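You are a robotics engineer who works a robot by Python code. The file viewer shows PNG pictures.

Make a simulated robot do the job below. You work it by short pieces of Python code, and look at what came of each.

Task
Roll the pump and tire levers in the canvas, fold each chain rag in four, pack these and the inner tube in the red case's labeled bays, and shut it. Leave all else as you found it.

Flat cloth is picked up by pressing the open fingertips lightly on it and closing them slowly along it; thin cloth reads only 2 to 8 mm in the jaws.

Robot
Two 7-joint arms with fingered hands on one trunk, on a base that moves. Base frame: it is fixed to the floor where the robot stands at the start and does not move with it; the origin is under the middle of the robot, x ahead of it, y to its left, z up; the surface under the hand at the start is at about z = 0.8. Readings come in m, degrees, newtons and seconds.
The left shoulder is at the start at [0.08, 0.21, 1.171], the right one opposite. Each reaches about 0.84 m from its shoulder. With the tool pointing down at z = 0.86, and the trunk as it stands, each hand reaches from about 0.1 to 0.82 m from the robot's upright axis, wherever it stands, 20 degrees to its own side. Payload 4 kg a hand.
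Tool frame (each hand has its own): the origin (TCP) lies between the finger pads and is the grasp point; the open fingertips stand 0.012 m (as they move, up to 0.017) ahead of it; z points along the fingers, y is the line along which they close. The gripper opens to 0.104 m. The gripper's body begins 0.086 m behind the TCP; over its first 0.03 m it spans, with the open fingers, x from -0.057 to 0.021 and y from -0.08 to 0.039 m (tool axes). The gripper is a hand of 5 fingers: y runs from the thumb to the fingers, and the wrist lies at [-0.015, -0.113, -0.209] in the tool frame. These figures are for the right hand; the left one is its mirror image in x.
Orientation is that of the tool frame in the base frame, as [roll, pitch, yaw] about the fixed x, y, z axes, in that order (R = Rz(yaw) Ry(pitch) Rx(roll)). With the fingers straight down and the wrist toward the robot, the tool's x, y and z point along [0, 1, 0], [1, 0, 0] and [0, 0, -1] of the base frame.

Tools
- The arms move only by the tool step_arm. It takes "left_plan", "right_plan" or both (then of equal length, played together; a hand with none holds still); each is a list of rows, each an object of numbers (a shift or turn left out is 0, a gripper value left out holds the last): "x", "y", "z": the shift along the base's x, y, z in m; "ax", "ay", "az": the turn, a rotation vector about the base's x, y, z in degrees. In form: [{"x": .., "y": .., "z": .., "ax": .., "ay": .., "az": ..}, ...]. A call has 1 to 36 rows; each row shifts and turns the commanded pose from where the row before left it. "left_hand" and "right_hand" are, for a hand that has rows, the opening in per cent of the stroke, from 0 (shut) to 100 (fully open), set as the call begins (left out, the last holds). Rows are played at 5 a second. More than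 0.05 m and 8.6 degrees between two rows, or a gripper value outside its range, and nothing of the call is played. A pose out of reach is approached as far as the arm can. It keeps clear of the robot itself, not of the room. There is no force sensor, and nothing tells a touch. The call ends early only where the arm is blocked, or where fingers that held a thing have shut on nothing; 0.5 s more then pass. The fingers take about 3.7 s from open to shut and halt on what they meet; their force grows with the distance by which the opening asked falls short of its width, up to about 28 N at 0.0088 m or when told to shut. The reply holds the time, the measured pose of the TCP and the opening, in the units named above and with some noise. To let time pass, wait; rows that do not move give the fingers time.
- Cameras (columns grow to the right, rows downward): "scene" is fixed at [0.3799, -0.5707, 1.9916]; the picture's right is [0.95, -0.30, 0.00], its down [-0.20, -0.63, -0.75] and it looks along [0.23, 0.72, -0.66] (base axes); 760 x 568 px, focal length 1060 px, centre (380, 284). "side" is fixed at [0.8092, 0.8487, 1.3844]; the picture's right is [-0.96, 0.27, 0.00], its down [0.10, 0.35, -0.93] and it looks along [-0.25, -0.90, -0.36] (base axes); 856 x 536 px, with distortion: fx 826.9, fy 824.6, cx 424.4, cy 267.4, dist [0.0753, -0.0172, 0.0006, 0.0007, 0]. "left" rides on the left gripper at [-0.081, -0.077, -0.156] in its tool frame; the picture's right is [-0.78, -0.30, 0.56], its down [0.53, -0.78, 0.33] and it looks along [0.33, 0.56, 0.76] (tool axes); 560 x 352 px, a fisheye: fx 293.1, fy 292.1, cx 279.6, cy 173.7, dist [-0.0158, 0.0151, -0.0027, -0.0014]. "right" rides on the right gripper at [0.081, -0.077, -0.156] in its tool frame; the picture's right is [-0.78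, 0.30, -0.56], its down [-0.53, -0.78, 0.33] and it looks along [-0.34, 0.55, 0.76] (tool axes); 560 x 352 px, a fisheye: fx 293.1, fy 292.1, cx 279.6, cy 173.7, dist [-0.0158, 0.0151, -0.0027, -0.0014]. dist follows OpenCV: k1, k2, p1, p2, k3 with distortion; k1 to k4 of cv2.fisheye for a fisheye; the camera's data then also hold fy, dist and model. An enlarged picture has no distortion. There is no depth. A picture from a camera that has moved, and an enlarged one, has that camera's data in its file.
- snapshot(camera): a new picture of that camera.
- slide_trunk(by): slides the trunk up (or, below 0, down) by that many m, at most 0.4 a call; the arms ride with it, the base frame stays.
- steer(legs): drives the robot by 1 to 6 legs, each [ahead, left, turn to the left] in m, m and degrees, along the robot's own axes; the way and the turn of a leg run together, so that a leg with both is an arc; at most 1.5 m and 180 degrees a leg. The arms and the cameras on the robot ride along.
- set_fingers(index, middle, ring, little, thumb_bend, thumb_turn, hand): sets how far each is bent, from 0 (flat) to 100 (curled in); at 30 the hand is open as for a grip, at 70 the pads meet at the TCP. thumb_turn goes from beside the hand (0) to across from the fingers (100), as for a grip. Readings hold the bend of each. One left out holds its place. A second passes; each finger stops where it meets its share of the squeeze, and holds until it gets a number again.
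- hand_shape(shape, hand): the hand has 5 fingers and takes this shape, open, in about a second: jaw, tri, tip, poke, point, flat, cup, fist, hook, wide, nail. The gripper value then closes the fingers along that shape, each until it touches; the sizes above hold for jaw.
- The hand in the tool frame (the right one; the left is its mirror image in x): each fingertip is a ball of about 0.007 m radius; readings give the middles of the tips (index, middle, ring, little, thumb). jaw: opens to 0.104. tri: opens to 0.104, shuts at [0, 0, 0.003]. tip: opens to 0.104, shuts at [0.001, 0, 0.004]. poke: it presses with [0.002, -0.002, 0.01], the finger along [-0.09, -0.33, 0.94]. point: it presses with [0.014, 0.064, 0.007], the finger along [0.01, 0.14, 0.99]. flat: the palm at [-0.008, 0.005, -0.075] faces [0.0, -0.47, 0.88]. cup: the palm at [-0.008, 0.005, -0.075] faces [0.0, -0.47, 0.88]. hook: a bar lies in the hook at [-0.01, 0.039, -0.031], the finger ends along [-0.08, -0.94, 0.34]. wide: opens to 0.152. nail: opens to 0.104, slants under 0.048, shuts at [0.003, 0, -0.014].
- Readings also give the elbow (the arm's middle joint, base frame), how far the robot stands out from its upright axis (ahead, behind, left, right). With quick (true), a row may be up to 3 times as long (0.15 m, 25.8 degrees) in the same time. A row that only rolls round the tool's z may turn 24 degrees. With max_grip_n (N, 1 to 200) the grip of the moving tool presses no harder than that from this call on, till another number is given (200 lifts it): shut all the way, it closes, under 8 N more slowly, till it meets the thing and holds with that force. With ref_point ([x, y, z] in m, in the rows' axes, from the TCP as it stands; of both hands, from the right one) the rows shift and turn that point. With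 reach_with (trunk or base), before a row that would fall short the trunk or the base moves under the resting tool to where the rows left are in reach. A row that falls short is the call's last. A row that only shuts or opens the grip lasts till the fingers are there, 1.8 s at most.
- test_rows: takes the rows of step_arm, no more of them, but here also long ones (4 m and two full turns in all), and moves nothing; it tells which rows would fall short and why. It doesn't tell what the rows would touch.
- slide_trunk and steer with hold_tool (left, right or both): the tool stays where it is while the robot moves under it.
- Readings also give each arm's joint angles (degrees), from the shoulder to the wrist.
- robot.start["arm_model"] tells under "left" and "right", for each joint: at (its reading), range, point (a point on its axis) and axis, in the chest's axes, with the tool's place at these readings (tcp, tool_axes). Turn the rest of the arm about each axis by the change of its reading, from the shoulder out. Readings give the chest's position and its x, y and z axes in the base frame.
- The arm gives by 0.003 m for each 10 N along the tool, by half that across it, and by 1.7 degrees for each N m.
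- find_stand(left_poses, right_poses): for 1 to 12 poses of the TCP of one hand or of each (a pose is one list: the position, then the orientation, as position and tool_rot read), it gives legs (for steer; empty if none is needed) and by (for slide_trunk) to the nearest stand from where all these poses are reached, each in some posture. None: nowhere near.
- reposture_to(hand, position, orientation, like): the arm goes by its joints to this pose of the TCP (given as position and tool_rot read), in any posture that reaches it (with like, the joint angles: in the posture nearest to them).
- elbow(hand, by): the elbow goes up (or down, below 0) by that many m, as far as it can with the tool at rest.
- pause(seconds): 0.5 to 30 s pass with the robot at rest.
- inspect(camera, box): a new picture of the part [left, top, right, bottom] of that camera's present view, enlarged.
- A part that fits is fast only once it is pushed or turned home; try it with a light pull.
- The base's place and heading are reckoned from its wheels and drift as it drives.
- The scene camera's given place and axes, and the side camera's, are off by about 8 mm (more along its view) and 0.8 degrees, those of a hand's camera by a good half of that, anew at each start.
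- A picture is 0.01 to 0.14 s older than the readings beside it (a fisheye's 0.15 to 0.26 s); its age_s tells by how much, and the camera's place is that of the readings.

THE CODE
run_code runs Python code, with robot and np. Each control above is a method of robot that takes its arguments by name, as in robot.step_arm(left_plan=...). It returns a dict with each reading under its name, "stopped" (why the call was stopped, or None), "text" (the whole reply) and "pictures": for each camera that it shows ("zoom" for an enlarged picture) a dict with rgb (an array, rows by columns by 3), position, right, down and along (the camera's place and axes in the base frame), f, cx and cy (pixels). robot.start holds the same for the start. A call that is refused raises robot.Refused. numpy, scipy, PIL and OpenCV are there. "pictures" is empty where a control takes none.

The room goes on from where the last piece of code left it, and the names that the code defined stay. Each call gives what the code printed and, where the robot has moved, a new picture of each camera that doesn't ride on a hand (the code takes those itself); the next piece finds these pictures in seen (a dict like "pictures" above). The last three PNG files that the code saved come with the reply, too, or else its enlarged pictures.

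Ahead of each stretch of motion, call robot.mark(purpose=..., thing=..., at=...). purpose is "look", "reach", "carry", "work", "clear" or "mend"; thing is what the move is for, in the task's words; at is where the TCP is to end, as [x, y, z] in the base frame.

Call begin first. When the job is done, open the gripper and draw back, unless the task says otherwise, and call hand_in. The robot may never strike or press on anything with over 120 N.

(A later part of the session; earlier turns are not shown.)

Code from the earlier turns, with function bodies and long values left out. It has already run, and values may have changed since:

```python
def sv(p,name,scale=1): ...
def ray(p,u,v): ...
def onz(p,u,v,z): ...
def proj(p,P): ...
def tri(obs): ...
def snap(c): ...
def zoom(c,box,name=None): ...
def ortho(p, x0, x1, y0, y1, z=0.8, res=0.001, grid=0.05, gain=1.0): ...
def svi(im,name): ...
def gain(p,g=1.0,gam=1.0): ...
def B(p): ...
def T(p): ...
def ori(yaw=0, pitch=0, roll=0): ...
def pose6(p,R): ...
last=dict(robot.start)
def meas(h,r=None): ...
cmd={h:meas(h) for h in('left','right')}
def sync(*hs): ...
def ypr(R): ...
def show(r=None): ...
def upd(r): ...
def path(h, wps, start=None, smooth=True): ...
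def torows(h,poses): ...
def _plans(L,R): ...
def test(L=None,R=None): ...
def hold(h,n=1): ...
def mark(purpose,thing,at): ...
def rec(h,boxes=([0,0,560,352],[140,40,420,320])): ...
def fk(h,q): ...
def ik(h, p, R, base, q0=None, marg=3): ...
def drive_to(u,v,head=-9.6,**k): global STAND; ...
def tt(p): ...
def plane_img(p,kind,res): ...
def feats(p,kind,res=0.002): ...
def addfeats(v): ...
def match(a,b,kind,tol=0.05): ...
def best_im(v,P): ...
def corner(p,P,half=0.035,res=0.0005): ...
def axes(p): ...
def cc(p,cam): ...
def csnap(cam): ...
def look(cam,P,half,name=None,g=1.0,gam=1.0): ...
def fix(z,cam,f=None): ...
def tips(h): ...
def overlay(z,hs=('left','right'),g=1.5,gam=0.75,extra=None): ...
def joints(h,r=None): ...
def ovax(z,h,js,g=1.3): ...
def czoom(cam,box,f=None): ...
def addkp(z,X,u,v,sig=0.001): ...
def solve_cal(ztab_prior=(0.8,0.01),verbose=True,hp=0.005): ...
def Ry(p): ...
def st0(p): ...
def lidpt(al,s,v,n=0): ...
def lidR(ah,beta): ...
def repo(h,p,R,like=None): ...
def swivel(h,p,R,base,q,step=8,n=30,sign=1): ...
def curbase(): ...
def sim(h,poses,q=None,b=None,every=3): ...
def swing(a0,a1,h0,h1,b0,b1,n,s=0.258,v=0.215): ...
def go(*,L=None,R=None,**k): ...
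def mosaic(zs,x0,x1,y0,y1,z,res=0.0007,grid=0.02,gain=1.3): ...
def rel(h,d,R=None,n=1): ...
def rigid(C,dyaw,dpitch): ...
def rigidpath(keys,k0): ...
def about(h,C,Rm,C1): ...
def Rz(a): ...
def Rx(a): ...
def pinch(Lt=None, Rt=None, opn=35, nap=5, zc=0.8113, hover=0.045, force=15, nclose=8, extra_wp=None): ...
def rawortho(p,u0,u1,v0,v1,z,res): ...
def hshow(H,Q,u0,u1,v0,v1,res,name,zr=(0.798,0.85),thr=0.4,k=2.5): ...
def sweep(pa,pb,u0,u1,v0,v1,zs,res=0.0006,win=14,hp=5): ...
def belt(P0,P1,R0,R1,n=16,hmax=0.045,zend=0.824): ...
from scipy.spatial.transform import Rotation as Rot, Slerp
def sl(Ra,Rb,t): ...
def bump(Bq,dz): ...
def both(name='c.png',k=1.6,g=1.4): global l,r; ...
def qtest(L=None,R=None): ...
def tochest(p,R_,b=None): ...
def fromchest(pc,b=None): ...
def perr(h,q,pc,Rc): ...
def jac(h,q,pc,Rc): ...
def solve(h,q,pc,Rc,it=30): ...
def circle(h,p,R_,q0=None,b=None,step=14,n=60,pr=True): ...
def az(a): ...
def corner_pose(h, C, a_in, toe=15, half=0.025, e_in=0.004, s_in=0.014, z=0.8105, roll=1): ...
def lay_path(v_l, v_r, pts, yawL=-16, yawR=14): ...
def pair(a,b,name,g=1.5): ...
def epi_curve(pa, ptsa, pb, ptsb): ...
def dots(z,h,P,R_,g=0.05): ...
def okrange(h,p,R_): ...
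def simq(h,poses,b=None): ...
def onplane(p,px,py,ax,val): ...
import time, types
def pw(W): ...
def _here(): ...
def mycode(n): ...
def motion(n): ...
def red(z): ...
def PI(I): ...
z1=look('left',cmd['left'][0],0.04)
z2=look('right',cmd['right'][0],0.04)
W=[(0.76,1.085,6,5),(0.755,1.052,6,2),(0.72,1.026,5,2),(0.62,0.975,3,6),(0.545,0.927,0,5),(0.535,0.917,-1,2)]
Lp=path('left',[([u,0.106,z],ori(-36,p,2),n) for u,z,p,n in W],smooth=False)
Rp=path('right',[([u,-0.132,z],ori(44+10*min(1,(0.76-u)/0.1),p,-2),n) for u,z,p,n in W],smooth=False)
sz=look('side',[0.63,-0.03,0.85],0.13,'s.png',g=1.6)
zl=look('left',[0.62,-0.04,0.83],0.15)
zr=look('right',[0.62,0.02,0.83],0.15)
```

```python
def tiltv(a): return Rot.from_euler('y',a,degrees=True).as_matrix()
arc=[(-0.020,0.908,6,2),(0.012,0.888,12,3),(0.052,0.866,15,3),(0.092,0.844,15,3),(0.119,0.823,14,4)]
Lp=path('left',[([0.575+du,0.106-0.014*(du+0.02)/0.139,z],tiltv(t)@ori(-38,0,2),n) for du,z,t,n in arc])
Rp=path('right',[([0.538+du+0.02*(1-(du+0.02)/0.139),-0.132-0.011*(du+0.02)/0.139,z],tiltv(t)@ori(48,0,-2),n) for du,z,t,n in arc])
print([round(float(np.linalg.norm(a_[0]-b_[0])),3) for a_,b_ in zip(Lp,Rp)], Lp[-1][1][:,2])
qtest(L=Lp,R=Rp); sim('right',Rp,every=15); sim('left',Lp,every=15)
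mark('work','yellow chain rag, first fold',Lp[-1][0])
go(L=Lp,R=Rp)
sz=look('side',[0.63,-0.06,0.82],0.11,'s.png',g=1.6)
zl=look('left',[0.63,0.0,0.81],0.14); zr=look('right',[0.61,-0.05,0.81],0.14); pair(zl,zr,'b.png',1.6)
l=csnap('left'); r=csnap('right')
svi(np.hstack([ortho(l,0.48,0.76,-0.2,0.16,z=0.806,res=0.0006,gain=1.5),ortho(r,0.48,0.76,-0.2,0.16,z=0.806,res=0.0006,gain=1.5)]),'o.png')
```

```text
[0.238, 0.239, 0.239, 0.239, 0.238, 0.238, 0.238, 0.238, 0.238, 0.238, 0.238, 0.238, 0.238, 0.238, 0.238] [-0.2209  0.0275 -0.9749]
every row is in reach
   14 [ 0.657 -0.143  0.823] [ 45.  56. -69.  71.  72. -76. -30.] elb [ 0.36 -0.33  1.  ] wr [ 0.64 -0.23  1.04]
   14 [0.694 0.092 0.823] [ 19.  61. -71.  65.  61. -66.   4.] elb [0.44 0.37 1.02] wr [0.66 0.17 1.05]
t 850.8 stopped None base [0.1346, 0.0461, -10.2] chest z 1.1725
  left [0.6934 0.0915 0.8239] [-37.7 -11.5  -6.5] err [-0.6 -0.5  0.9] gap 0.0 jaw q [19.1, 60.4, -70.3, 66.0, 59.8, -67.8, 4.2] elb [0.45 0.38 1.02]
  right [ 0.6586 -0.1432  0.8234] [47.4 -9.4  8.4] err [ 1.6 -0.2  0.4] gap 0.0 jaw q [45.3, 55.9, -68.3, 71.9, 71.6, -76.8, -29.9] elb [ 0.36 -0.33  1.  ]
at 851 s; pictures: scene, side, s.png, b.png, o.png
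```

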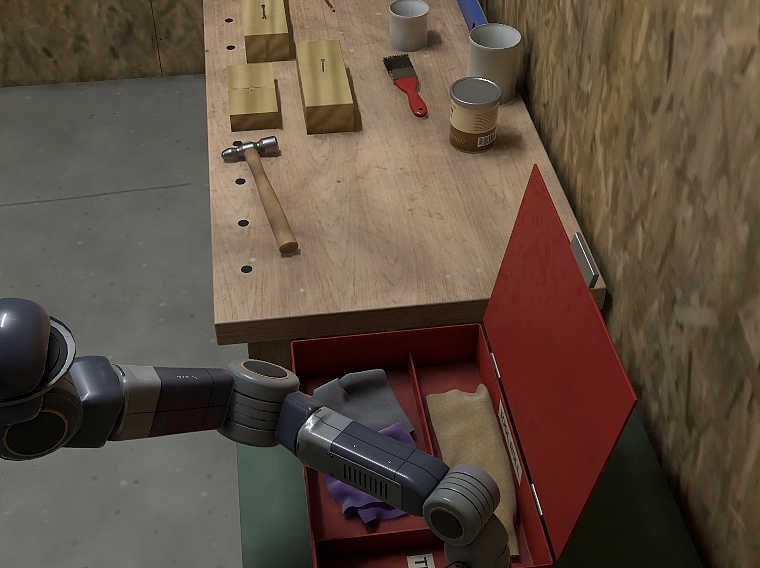

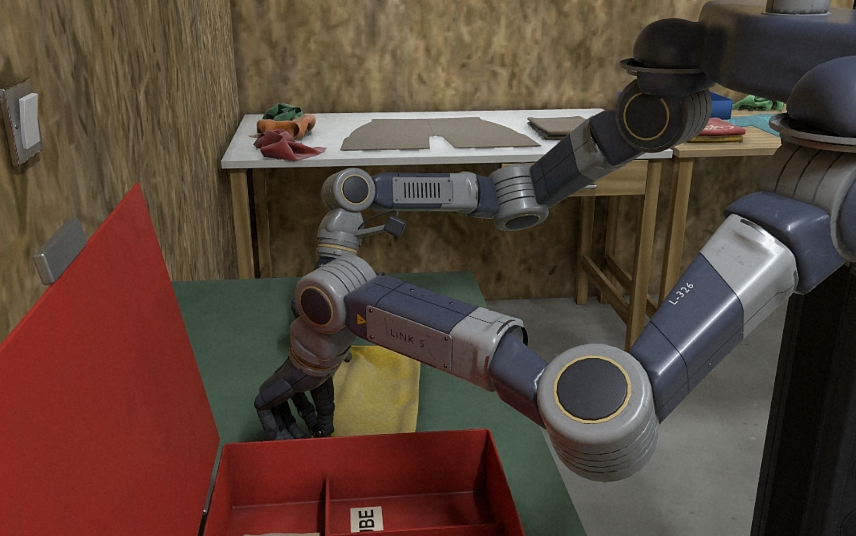

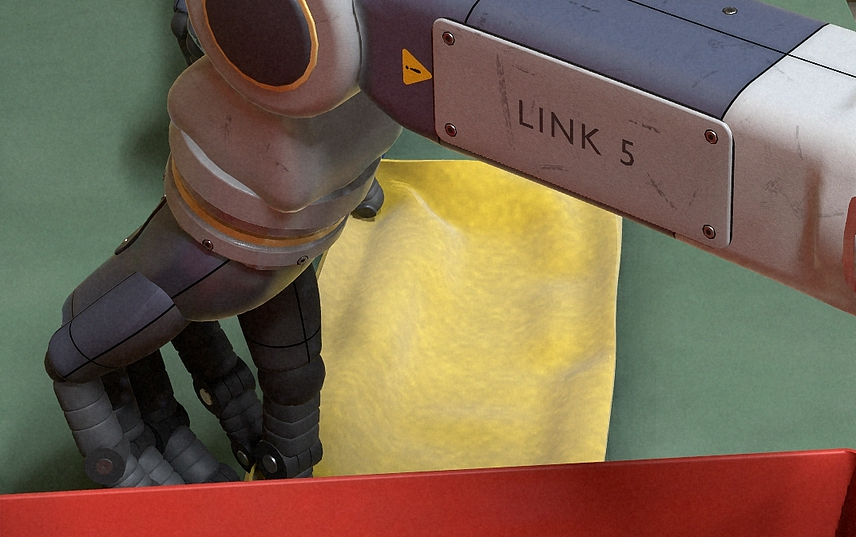

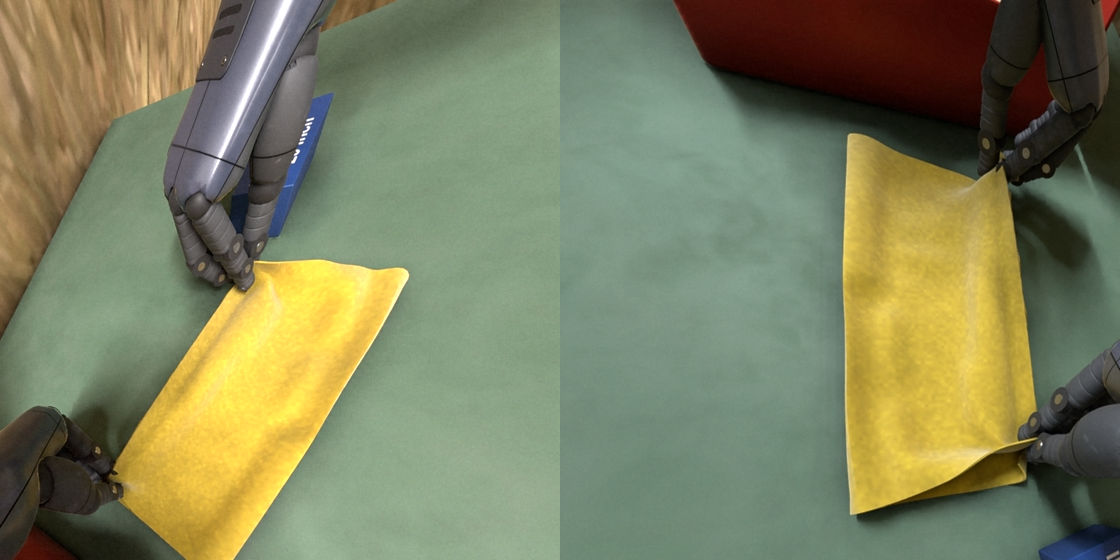

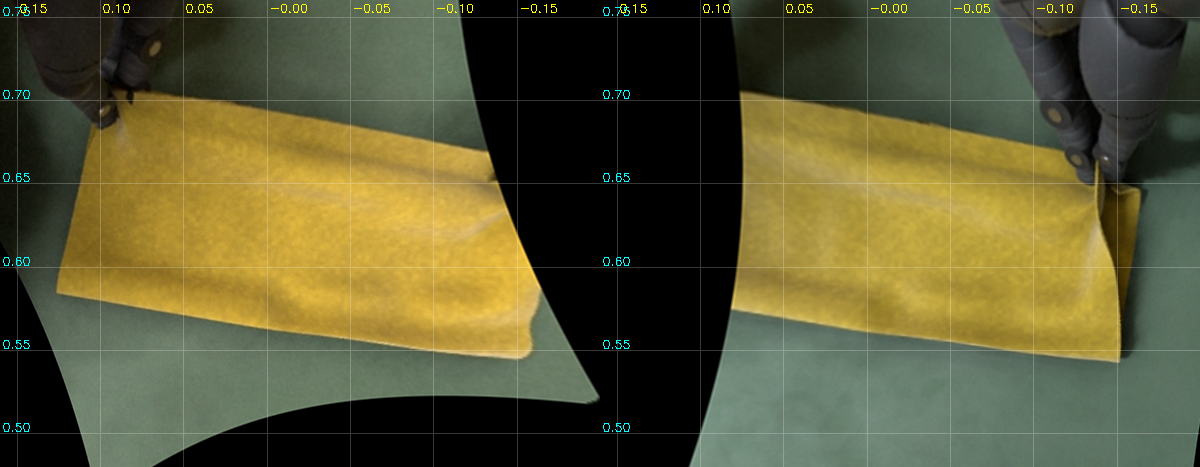

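```python
mark('clear','yellow chain rag',[0.69,0.09,0.885])
pL=cmd['left'][0].copy(); pR=cmd['right'][0].copy()
Lp=path('left',[(pL+[0.002,0,0],None,6),(pL+[0.002,0,0.062],ori(-42,-5,-3),4)],smooth=False)
Rp=path('right',[(pR+[0.002,-0.001,0],None,6),(pR+[0.002,0,0.07],ori(44,-4,4),4)],smooth=False)
go(L=Lp,R=Rp,lh=36,rh=36)
l=csnap('left'); r=csnap('right')
svi(np.hstack([ortho(l,0.48,0.76,-0.2,0.16,z=0.806,res=0.0006,gain=1.5),ortho(r,0.48,0.76,-0.2,0.16,z=0.806,res=0.0006,gain=1.5)]),'o.png')
zr=look('right',[0.62,-0.10,0.81],0.09,'b.png',g=1.5)
```

```text
t 854.2 stopped None base [0.1346, 0.0461, -10.2] chest z 1.1719
  left [0.6956 0.0918 0.8863] [-41.7  -5.3  -3. ] err [-0.4 -0.2  1.3] gap 0.0372 jaw q [23.0, 64.4, -69.5, 75.8, 59.9, -69.6, 4.7] elb [0.45 0.4  1.04]
  right [ 0.6603 -0.1436  0.8934] [44.1 -3.9  4. ] err [ 1.3 -0.6  0.4] gap 0.0387 jaw q [49.8, 58.7, -65.5, 84.1, 70.4, -78.0, -21.2] elb [ 0.35 -0.35  1.01]
at 854 s; pictures: scene, side, o.png, b.png
```

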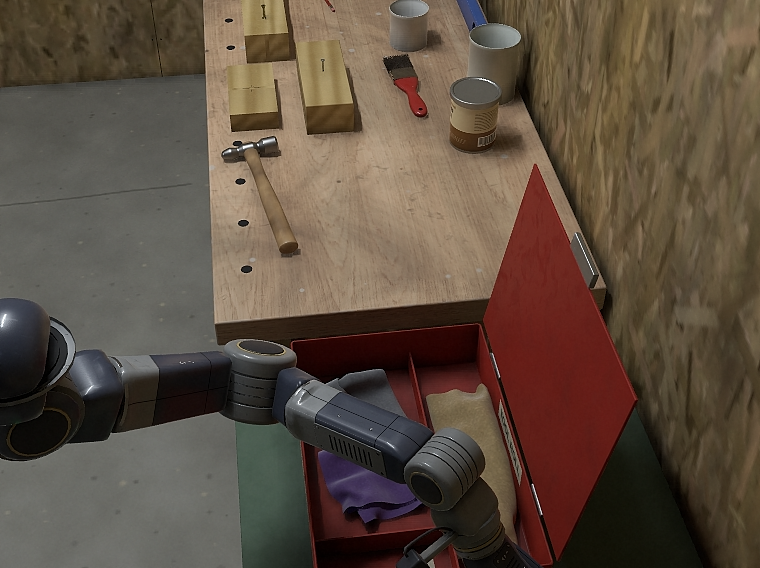

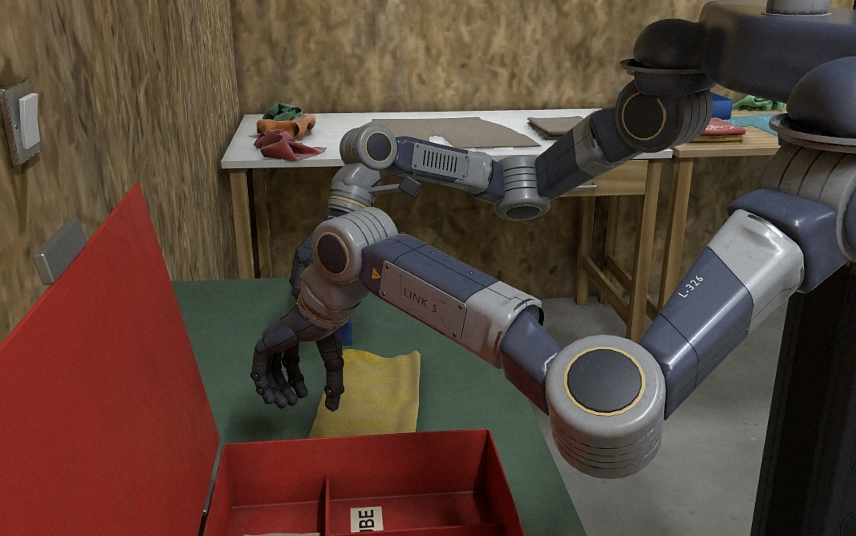

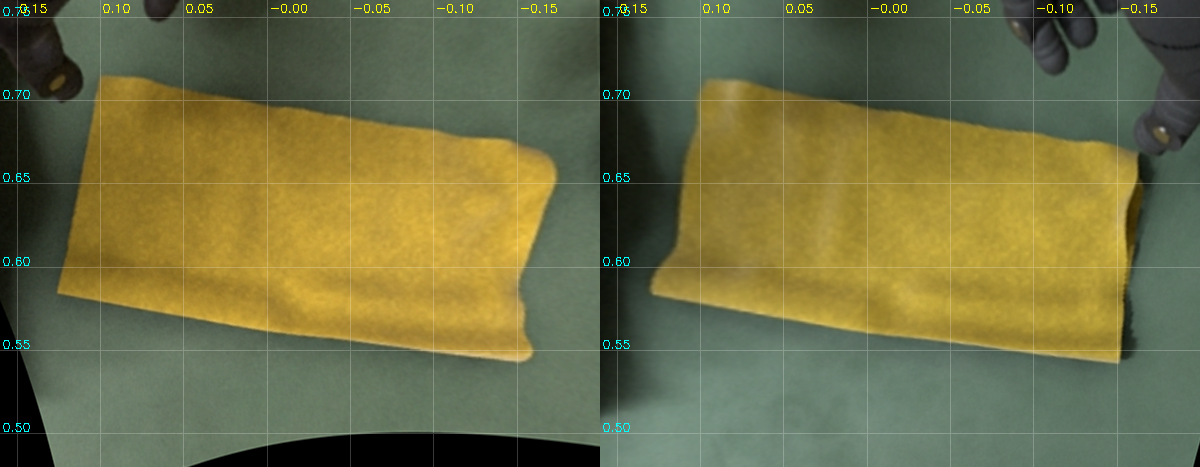

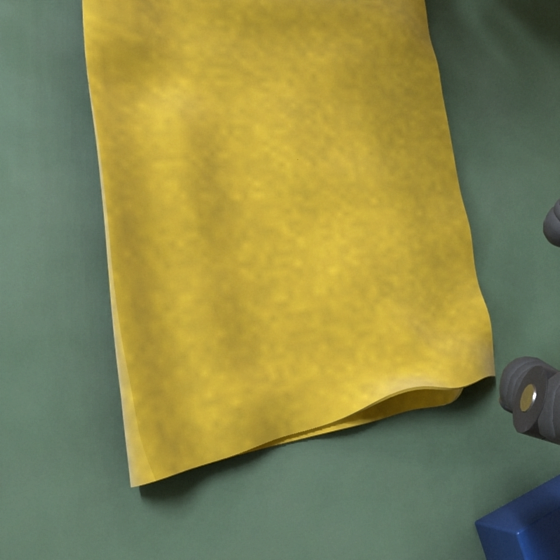

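```python
Pc=np.array([0.627,-0.023,0.8118]); Rc=ori(-98.5,1,0)
Lp=path('left',[([0.665,0.04,0.895],ori(-66,-2,-1),4),([0.635,-0.012,0.872],ori(-93,1,0),5),(Pc+[0,0,0.022],Rc,3),(Pc,Rc,3)])
Rp=path('right',[([0.655,-0.19,0.935],ori(32,0,2),4),([0.65,-0.255,0.975],ori(8,6,0),8),(None,None,3)])
qtest(L=Lp,R=Rp); sim('left',Lp,every=15)
mark('reach','yellow chain rag, middle of the strip',Pc)
go(L=Lp,R=Rp,lh=68,rh=70)
a=look('left',Pc,0.08)
mark('work','yellow chain rag, second fold',[0.627,-0.023,0.95])
go(L=hold('left',16),lh=0,max_grip_n=7.5)
b=look('left',Pc,0.08); pair(a,b,'b.png',1.5)
sz=look('side',[0.627,-0.023,0.82],0.10,'s.png',g=1.5)
zr=look('right',[0.627,-0.04,0.82],0.10,'a.png',g=1.5)
```

```text
every row is in reach
   14 [ 0.627 -0.023  0.812] [  6.  59. -68.  56.  85. -67. -60.] elb [0.46 0.31 1.01] wr [0.66 0.09 1.02]
t 857.7 stopped None base [0.1346, 0.0461, -10.2] chest z 1.1729
  left [ 0.626  -0.0241  0.8133] [-98.4   0.9  -0.1] err [-1.  -1.1  1.5] gap 0.0704 jaw q [5.5, 58.6, -66.8, 57.0, 83.5, -68.0, -59.1] elb [0.46 0.32 1.01]
  right [ 0.6515 -0.2556  0.9752] [7.9 5.9 0.1] err [ 1.5 -0.6  0.2] gap 0.071 jaw q [66.4, 58.7, -60.4, 102.0, 53.5, -78.8, 8.7] elb [ 0.28 -0.38  1.01]
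t 863.8 stopped None base [0.1346, 0.0461, -10.2] chest z 1.1729
  left [ 0.6263 -0.0241  0.8149] [-98.4   1.   -0.1] err [-0.7 -1.1  3.1] gap 0.0 jaw q [5.5, 58.8, -66.7, 57.1, 83.6, -68.1, -59.0] elb [0.46 0.32 1.01]
  right [ 0.6514 -0.2555  0.9752] [7.9 5.9 0.1] err [ 1.4 -0.5  0.2] gap 0.071 jaw q [66.4, 58.7, -60.4, 101.9, 53.5, -78.8, 8.7] elb [ 0.28 -0.38  1.01]
at 864 s; pictures: scene, side, b.png, s.png, a.png
```

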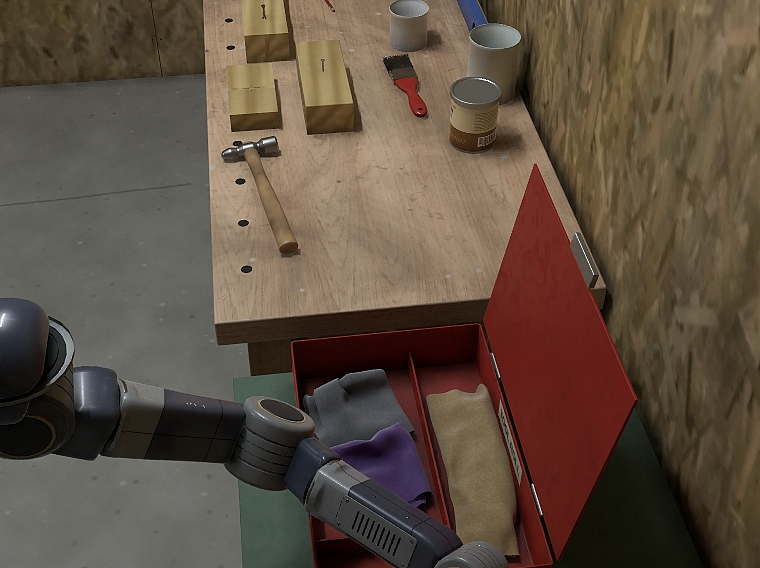

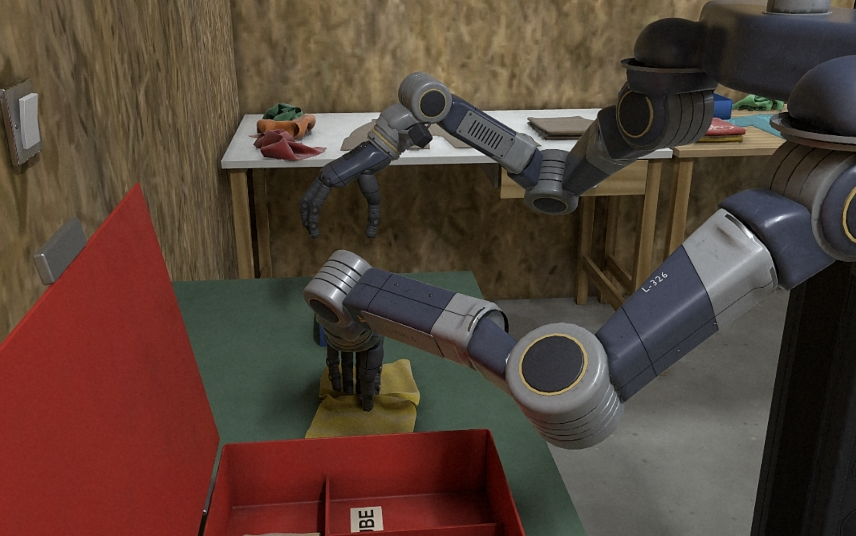

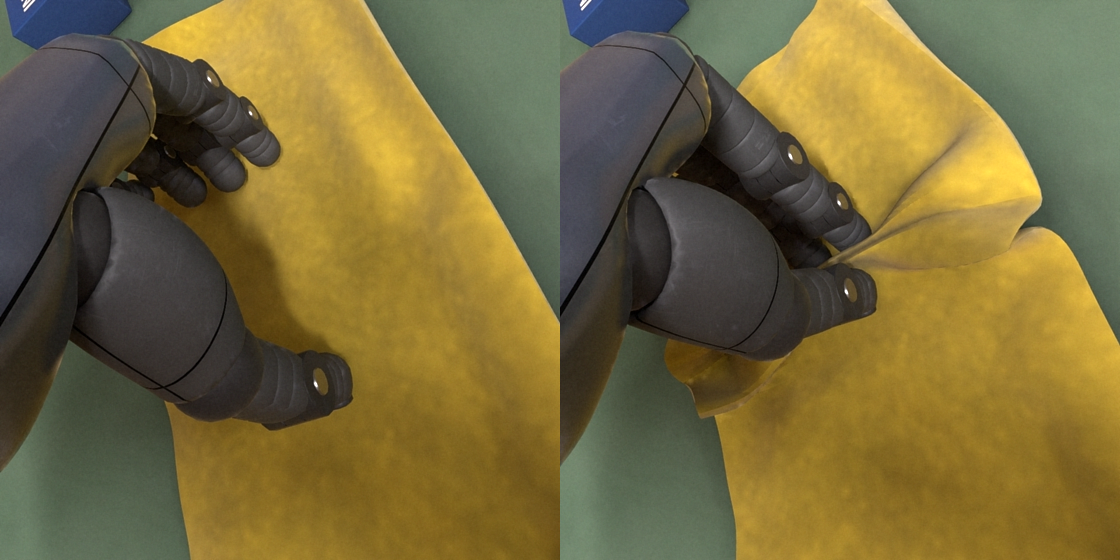

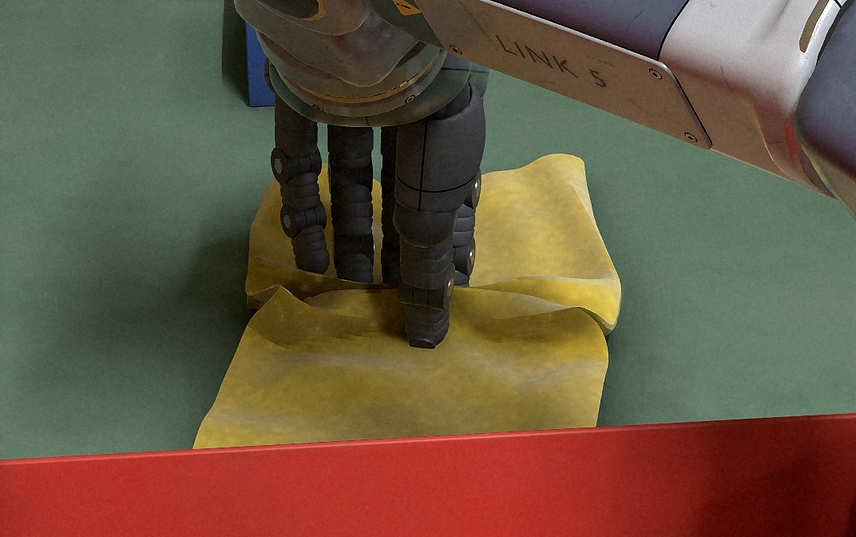

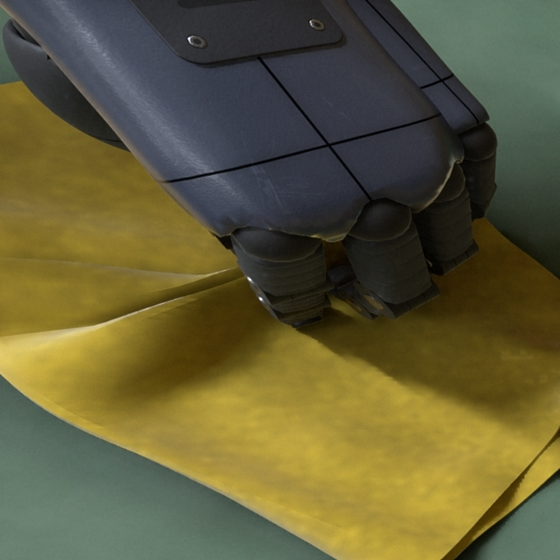

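```python
l=csnap('left'); r=csnap('right')
svi(np.hstack([ortho(l,0.50,0.76,-0.2,0.16,z=0.806,res=0.0006,gain=1.5),ortho(r,0.50,0.76,-0.2,0.16,z=0.806,res=0.0006,gain=1.5)]),'o.png')
print(last['left_fingertips'])
zz=look('side',[0.665,-0.02,0.815],0.04,'s.png',g=1.7)
```

```text
[[-0.0071, 0.0041, 0.0042], [0.0114, 0.0026, 0.005], [0.0274, -0.0007, 0.0006], [0.0423, 0.0008, -0.0128], [0.0002, -0.0153, 0.0041]]
at 864 s; pictures: o.png, s.png
```

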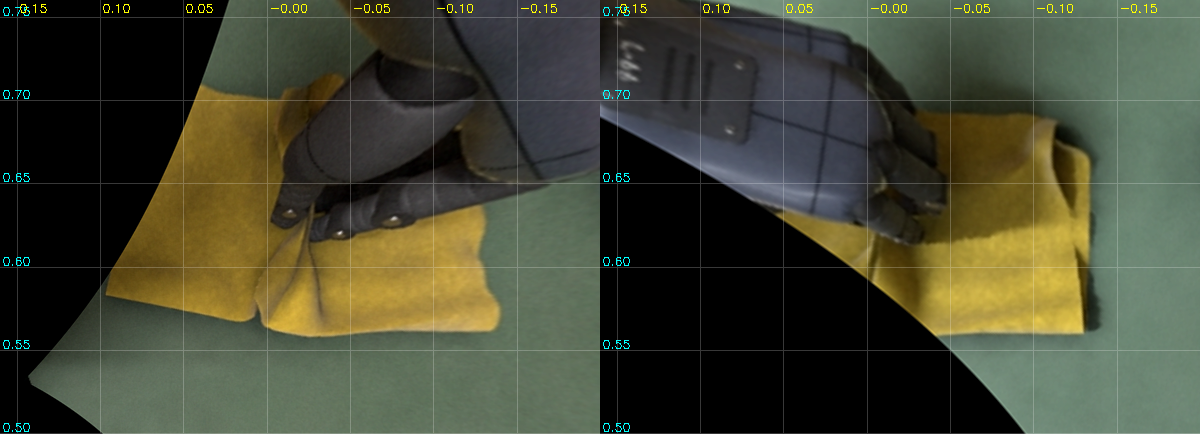

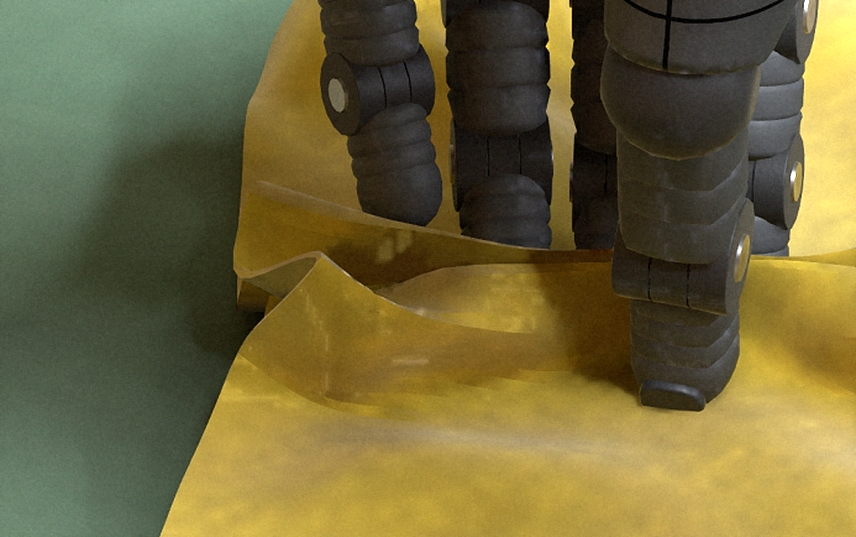

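```python
Rc2=ori(-92,1,0)
mark('carry','yellow chain rag, folded in four',[0.596,0.548,0.845])
go(L=hold('left',1)+path('left',[([0.627,-0.023,0.855],Rc,3),([0.625,-0.02,0.945],Rc,4),([0.617,0.03,1.03],Rc2,5)]),lh=0,max_grip_n=15)
time.sleep(0.8)
sz=look('side',[0.617,0.03,0.96],0.11,'s.png',g=1.5)
zl=look('left',[0.615,0.03,0.97],0.09); zr=look('right',[0.617,0.03,0.96],0.11); pair(zl,zr,'b.png',1.6)
print(last['left_fingertips'])
```

```text
t 867.0 stopped None base [0.1346, 0.0462, -10.2] chest z 1.1726
  left [0.6164 0.029  1.0311] [-91.9   0.9   0. ] err [-0.6 -1.   1.1] gap 0.0 jaw q [15.7, 77.9, -58.4, 75.9, 91.5, -85.6, -34.9] elb [0.48 0.37 1.1 ]
  right [ 0.6512 -0.2556  0.9747] [7.9 5.9 0.1] err [ 1.2 -0.6 -0.3] gap 0.071 jaw q [66.5, 58.6, -60.4, 102.1, 53.5, -78.9, 8.7] elb [ 0.28 -0.38  1.01]
[[-0.005, 0.0042, 0.0043], [0.0114, 0.0026, 0.005], [0.0269, -0.0002, 0.0003], [0.0423, 0.0008, -0.0128], [-0.0001, -0.0136, 0.004]]
at 869 s; pictures: scene, side, s.png, b.png
```

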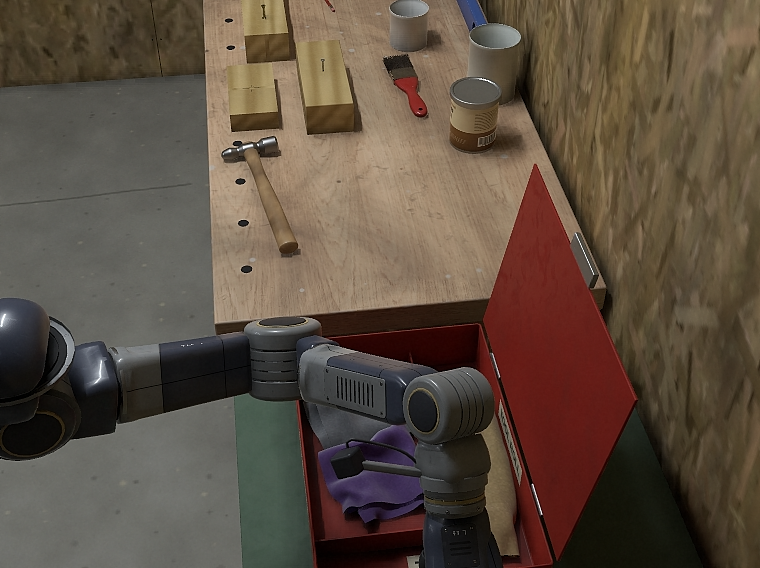

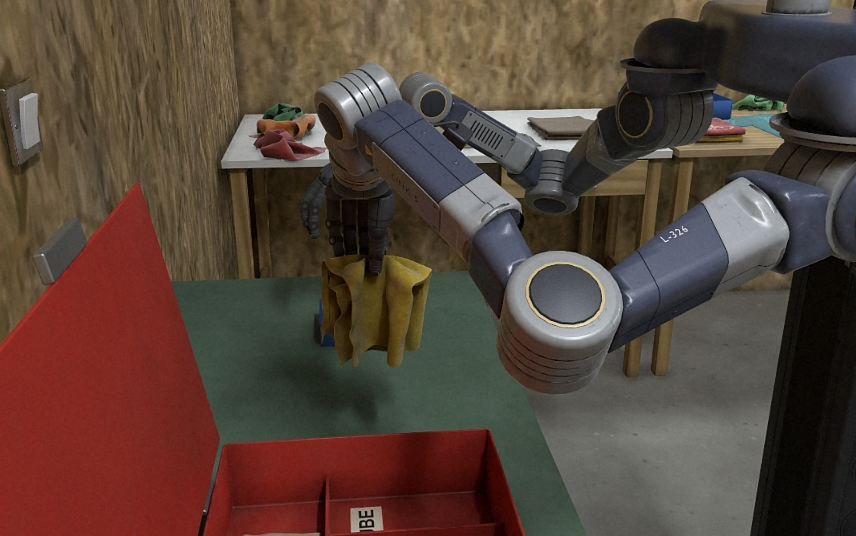

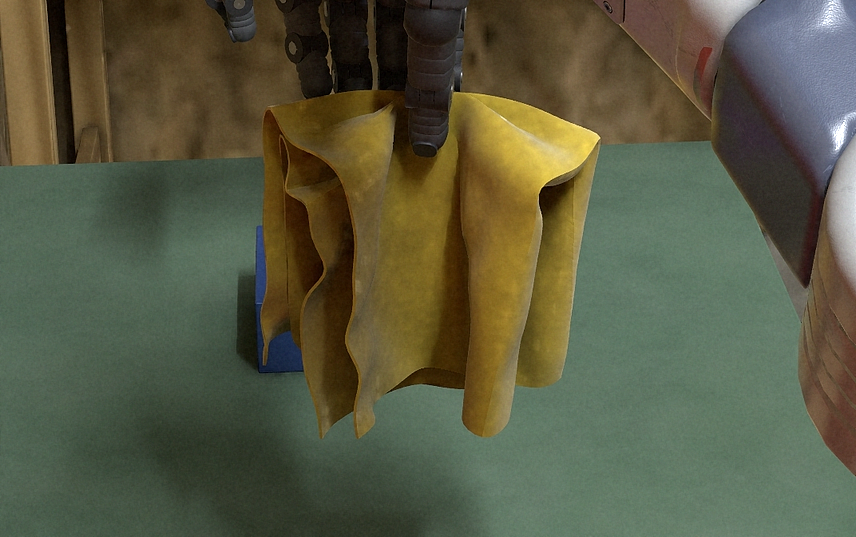

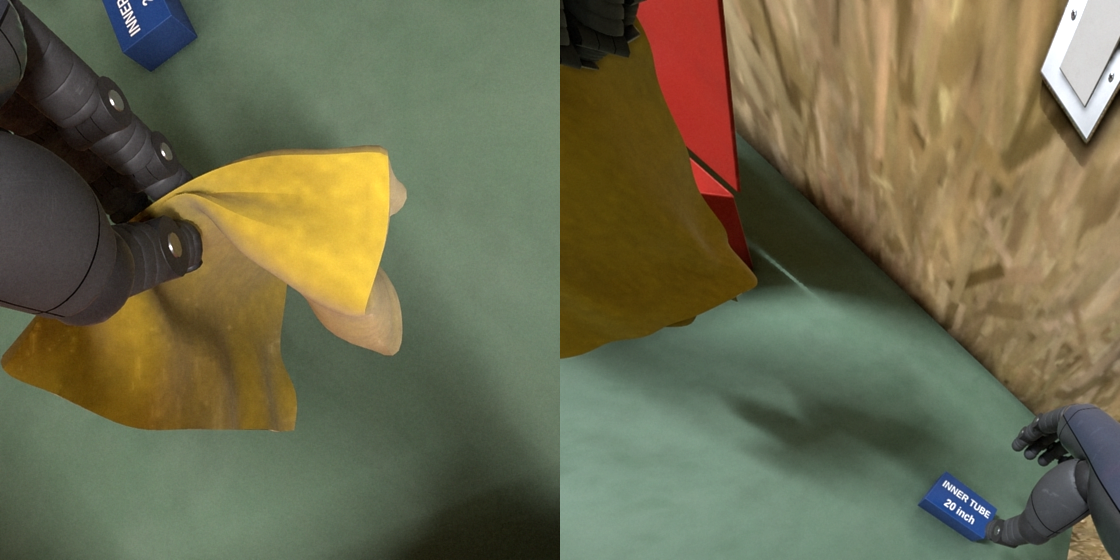

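```python
print([onplane(sz,x,y,1,v_) for x,y,v_ in [(360,437,0.07),(485,437,0.07),(265,367,0.005),(545,386,0.02)]])
Rc=ori(-91,1,0); uu=0.597
Lp=path('left',[([0.605,0.22,1.04],Rc,6),([uu,0.42,1.03],Rc,7),([uu,0.474,0.985],Rc,4),([uu,0.472,0.965],Rc,2)])
Lp+=path('left',[([uu,0.445,0.94],Rc,3),([uu,0.364,0.87],Rc,7),([uu,0.343,0.848],Rc,3)],start=Lp[-1],smooth=False)
qtest(L=Lp); sim('left',Lp,every=8)
```

```text
[array([0.6475, 0.07  , 0.9059]), array([0.5976, 0.07  , 0.903 ]), array([0.6852, 0.005 , 0.9065]), array([0.5684, 0.02  , 0.8989])]
every row is in reach
   7 [0.602 0.283 1.039] [  48.   74.  -52.   79.  101. -106.  -57.] elb [0.38 0.49 1.08] wr [0.61 0.4  1.25]
   15 [0.597 0.469 0.997] [  60.   76.  -52.   55.   96. -116.  -89.] elb [0.34 0.53 1.09] wr [0.61 0.58 1.2 ]
   23 [0.597 0.422 0.92 ] [  60.   65.  -57.   64.   91. -108.  -88.] elb [0.32 0.51 1.04] wr [0.61 0.54 1.13]
   31 [0.597 0.343 0.848] [ 58.  54. -63.  72.  85. -97. -83.] elb [0.32 0.48 0.99] wr [0.61 0.46 1.06]
at 869 s; pictures: scene, side
```

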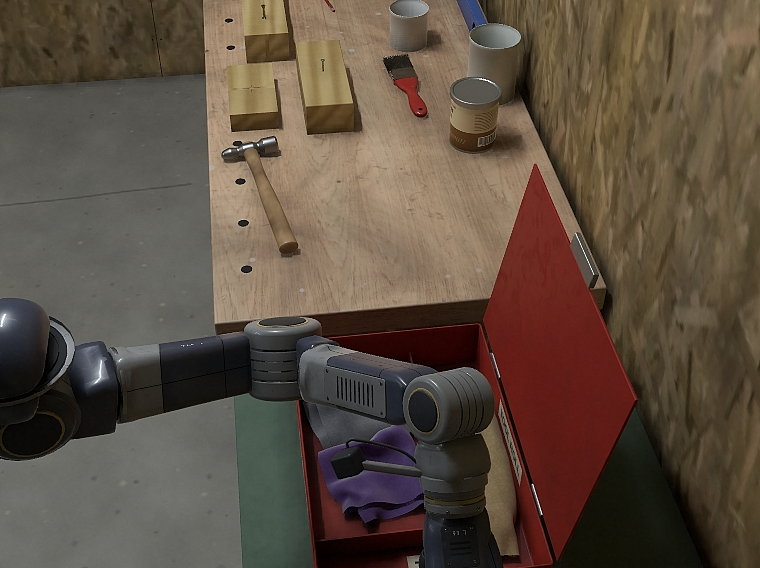

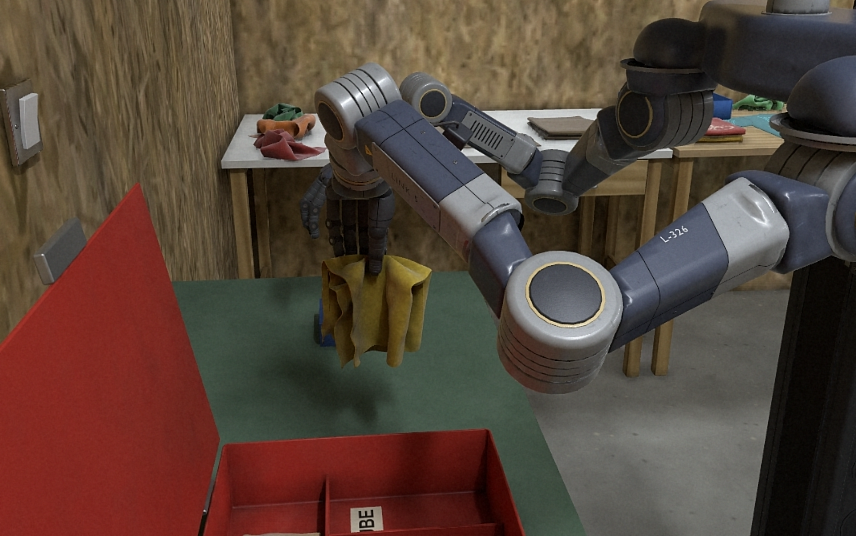

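```python
uu=0.587; Rt=ori(-91,1,5)
Lp=path('left',[([0.60,0.22,1.042],ori(-91,1,3),6),([uu+0.003,0.42,1.03],Rt,7),([uu+0.003,0.482,0.985],Rt,4),([uu+0.003,0.482,0.967],Rt,2)])
Lp+=path('left',[([uu+0.002,0.455,0.942],ori(-91,1,4),3),([uu,0.372,0.871],ori(-91,0,1),7),([uu,0.349,0.848],ori(-91,-2,0),3)],start=Lp[-1],smooth=False)
qtest(L=Lp)
mark('carry','yellow chain rag, folded in four',Lp[-1][0])
go(L=Lp)
Sc=csnap('scene'); zc=czoom('scene',[285,380,485,560],Sc); svi(gain(zc,2.0,0.9),'a.png')
zl=look('left',[0.59,0.40,0.83],0.11,'b.png',g=1.7)
zr=look('right',[0.59,0.38,0.85],0.13,'c.png',g=1.7)
```

```text
every row is in reach
t 876.0 stopped None base [0.1346, 0.0461, -10.2] chest z 1.1711
  left [0.5858 0.3489 0.8492] [-90.7  -2.    0.2] err [-1.2 -0.1  1.2] gap 0.0 jaw q [63.9, 61.4, -76.2, 77.4, 93.5, -89.7, -80.1] elb [0.31 0.52 1.02]
  right [ 0.6511 -0.2547  0.9751] [7.9 5.9 0. ] err [1.1 0.3 0.1] gap 0.071 jaw q [66.4, 58.8, -60.3, 102.0, 53.7, -79.0, 8.7] elb [ 0.28 -0.38  1.01]
at 876 s; pictures: scene, side, a.png, b.png, c.png
```

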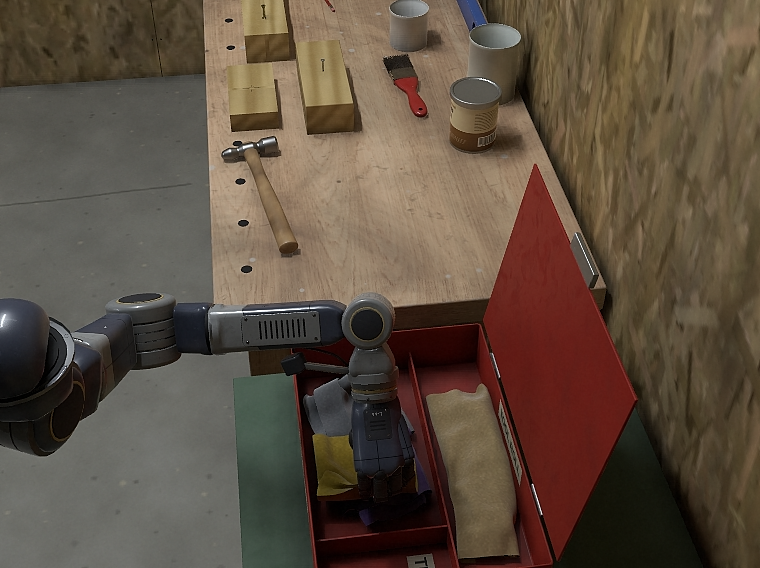

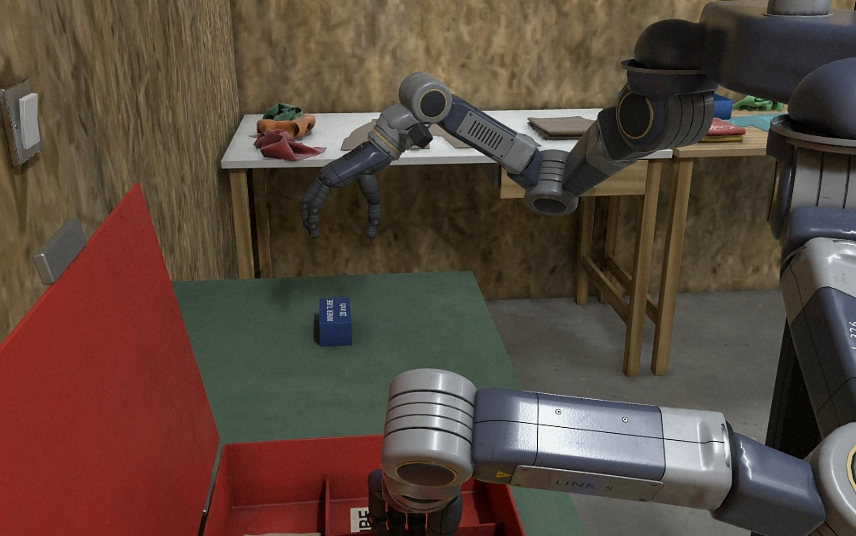

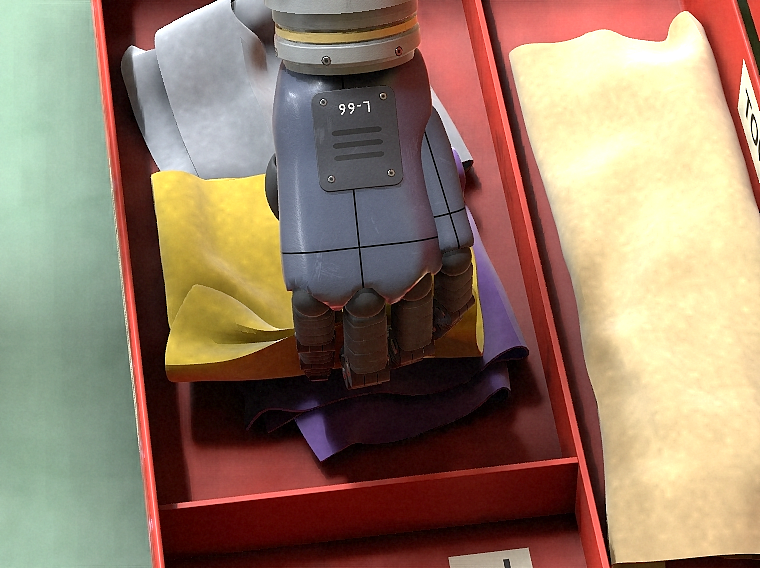

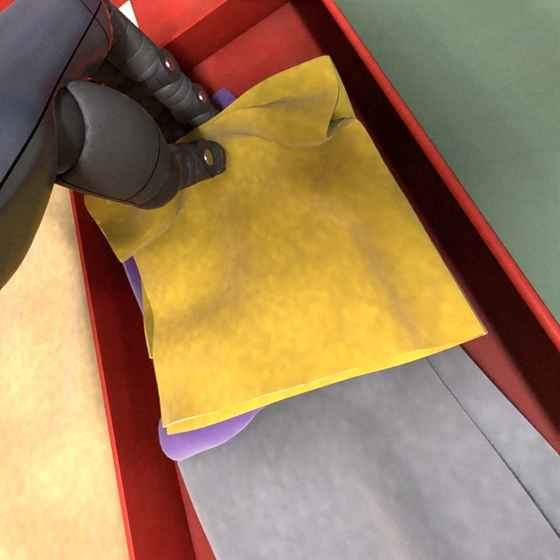

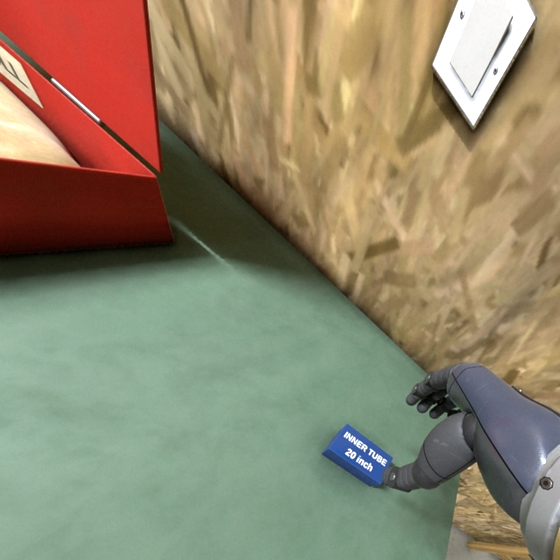

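```python
mark('clear','yellow chain rag',[0.59,0.37,0.95])
Rc=ori(-91,-2,0)
go(L=path('left',[([uu,0.336,0.848],Rc,6),([uu,0.336,0.915],Rc,4),([0.585,0.385,0.965],ori(-70,4,0),4)],smooth=False),lh=36)
Sc=csnap('scene'); zc=czoom('scene',[285,360,485,560],Sc); svi(gain(zc,1.7,0.9),'a.png')
zl=look('left',[0.59,0.40,0.83],0.13,'b.png',g=1.5)
zs=look('side',[0.60,0.28,0.85],0.12,'s.png',g=1.5)
```

```text
t 879.4 stopped None base [0.1346, 0.0461, -10.2] chest z 1.1719
  left [0.5844 0.3853 0.9668] [-69.7   3.6   0.2] err [-0.6  0.3  1.8] gap 0.0372 jaw q [72.6, 68.3, -64.9, 85.2, 100.9, -91.4, -58.7] elb [0.28 0.54 1.05]
  right [ 0.6513 -0.2546  0.9751] [7.9 5.9 0. ] err [1.3 0.4 0.1] gap 0.071 jaw q [66.4, 58.7, -60.3, 101.9, 53.6, -78.9, 8.7] elb [ 0.28 -0.38  1.01]
at 879 s; pictures: scene, side, a.png, b.png, s.png
```

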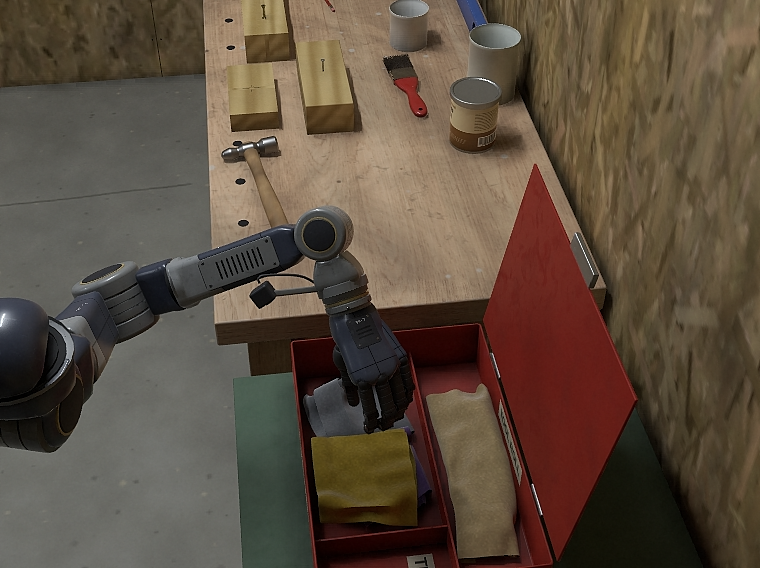

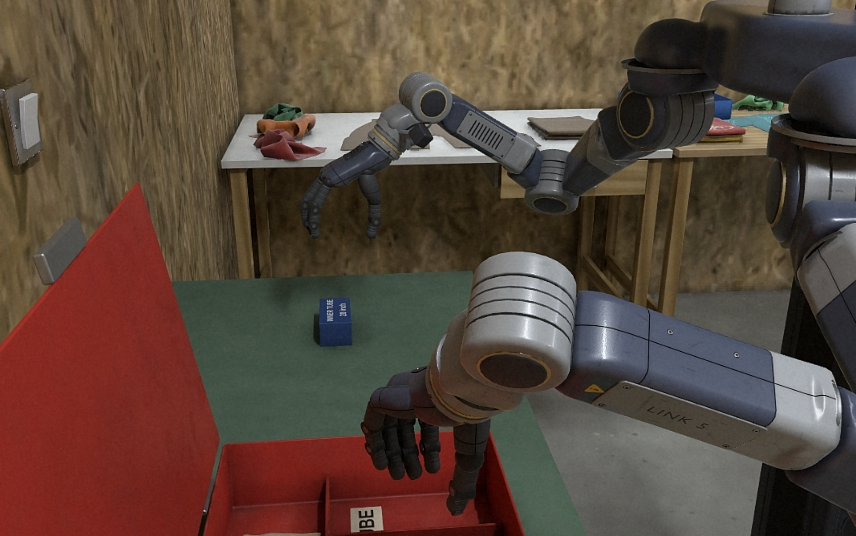

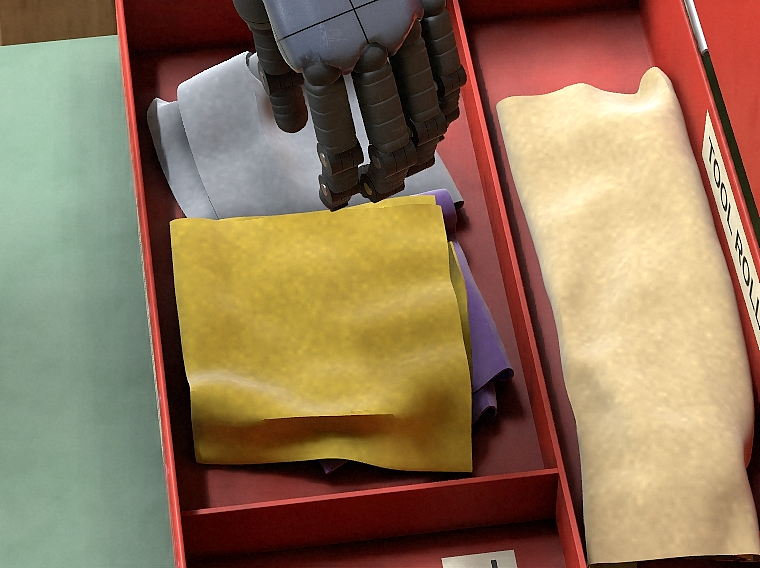

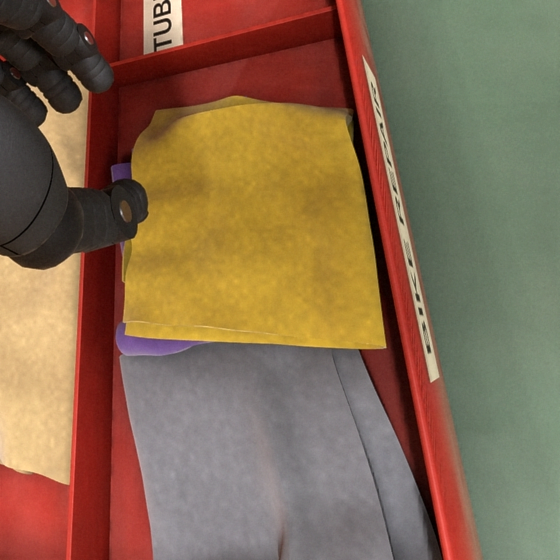

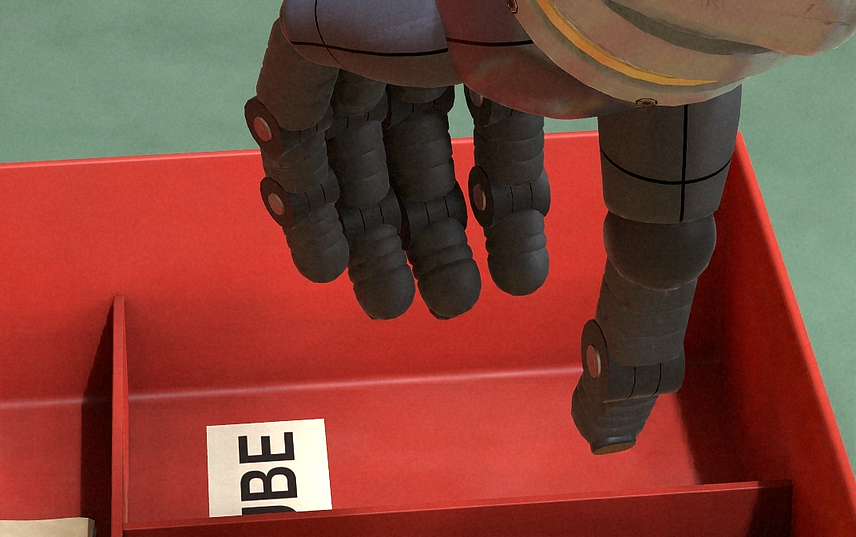

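```python
zb=look('right',[0.667,-0.257,0.83],0.07,'a.png',g=1.6)
zs=look('side',[0.667,-0.257,0.83],0.07,'s.png',g=1.6)
zl=look('left',[0.59,0.24,0.84],0.12,'b.png',g=1.5)
print('yellow',tri([(zc,171,220),(zl,0,0)]) if False else '')
```

```text
yellow
at 879 s; pictures: a.png, s.png, b.png
```

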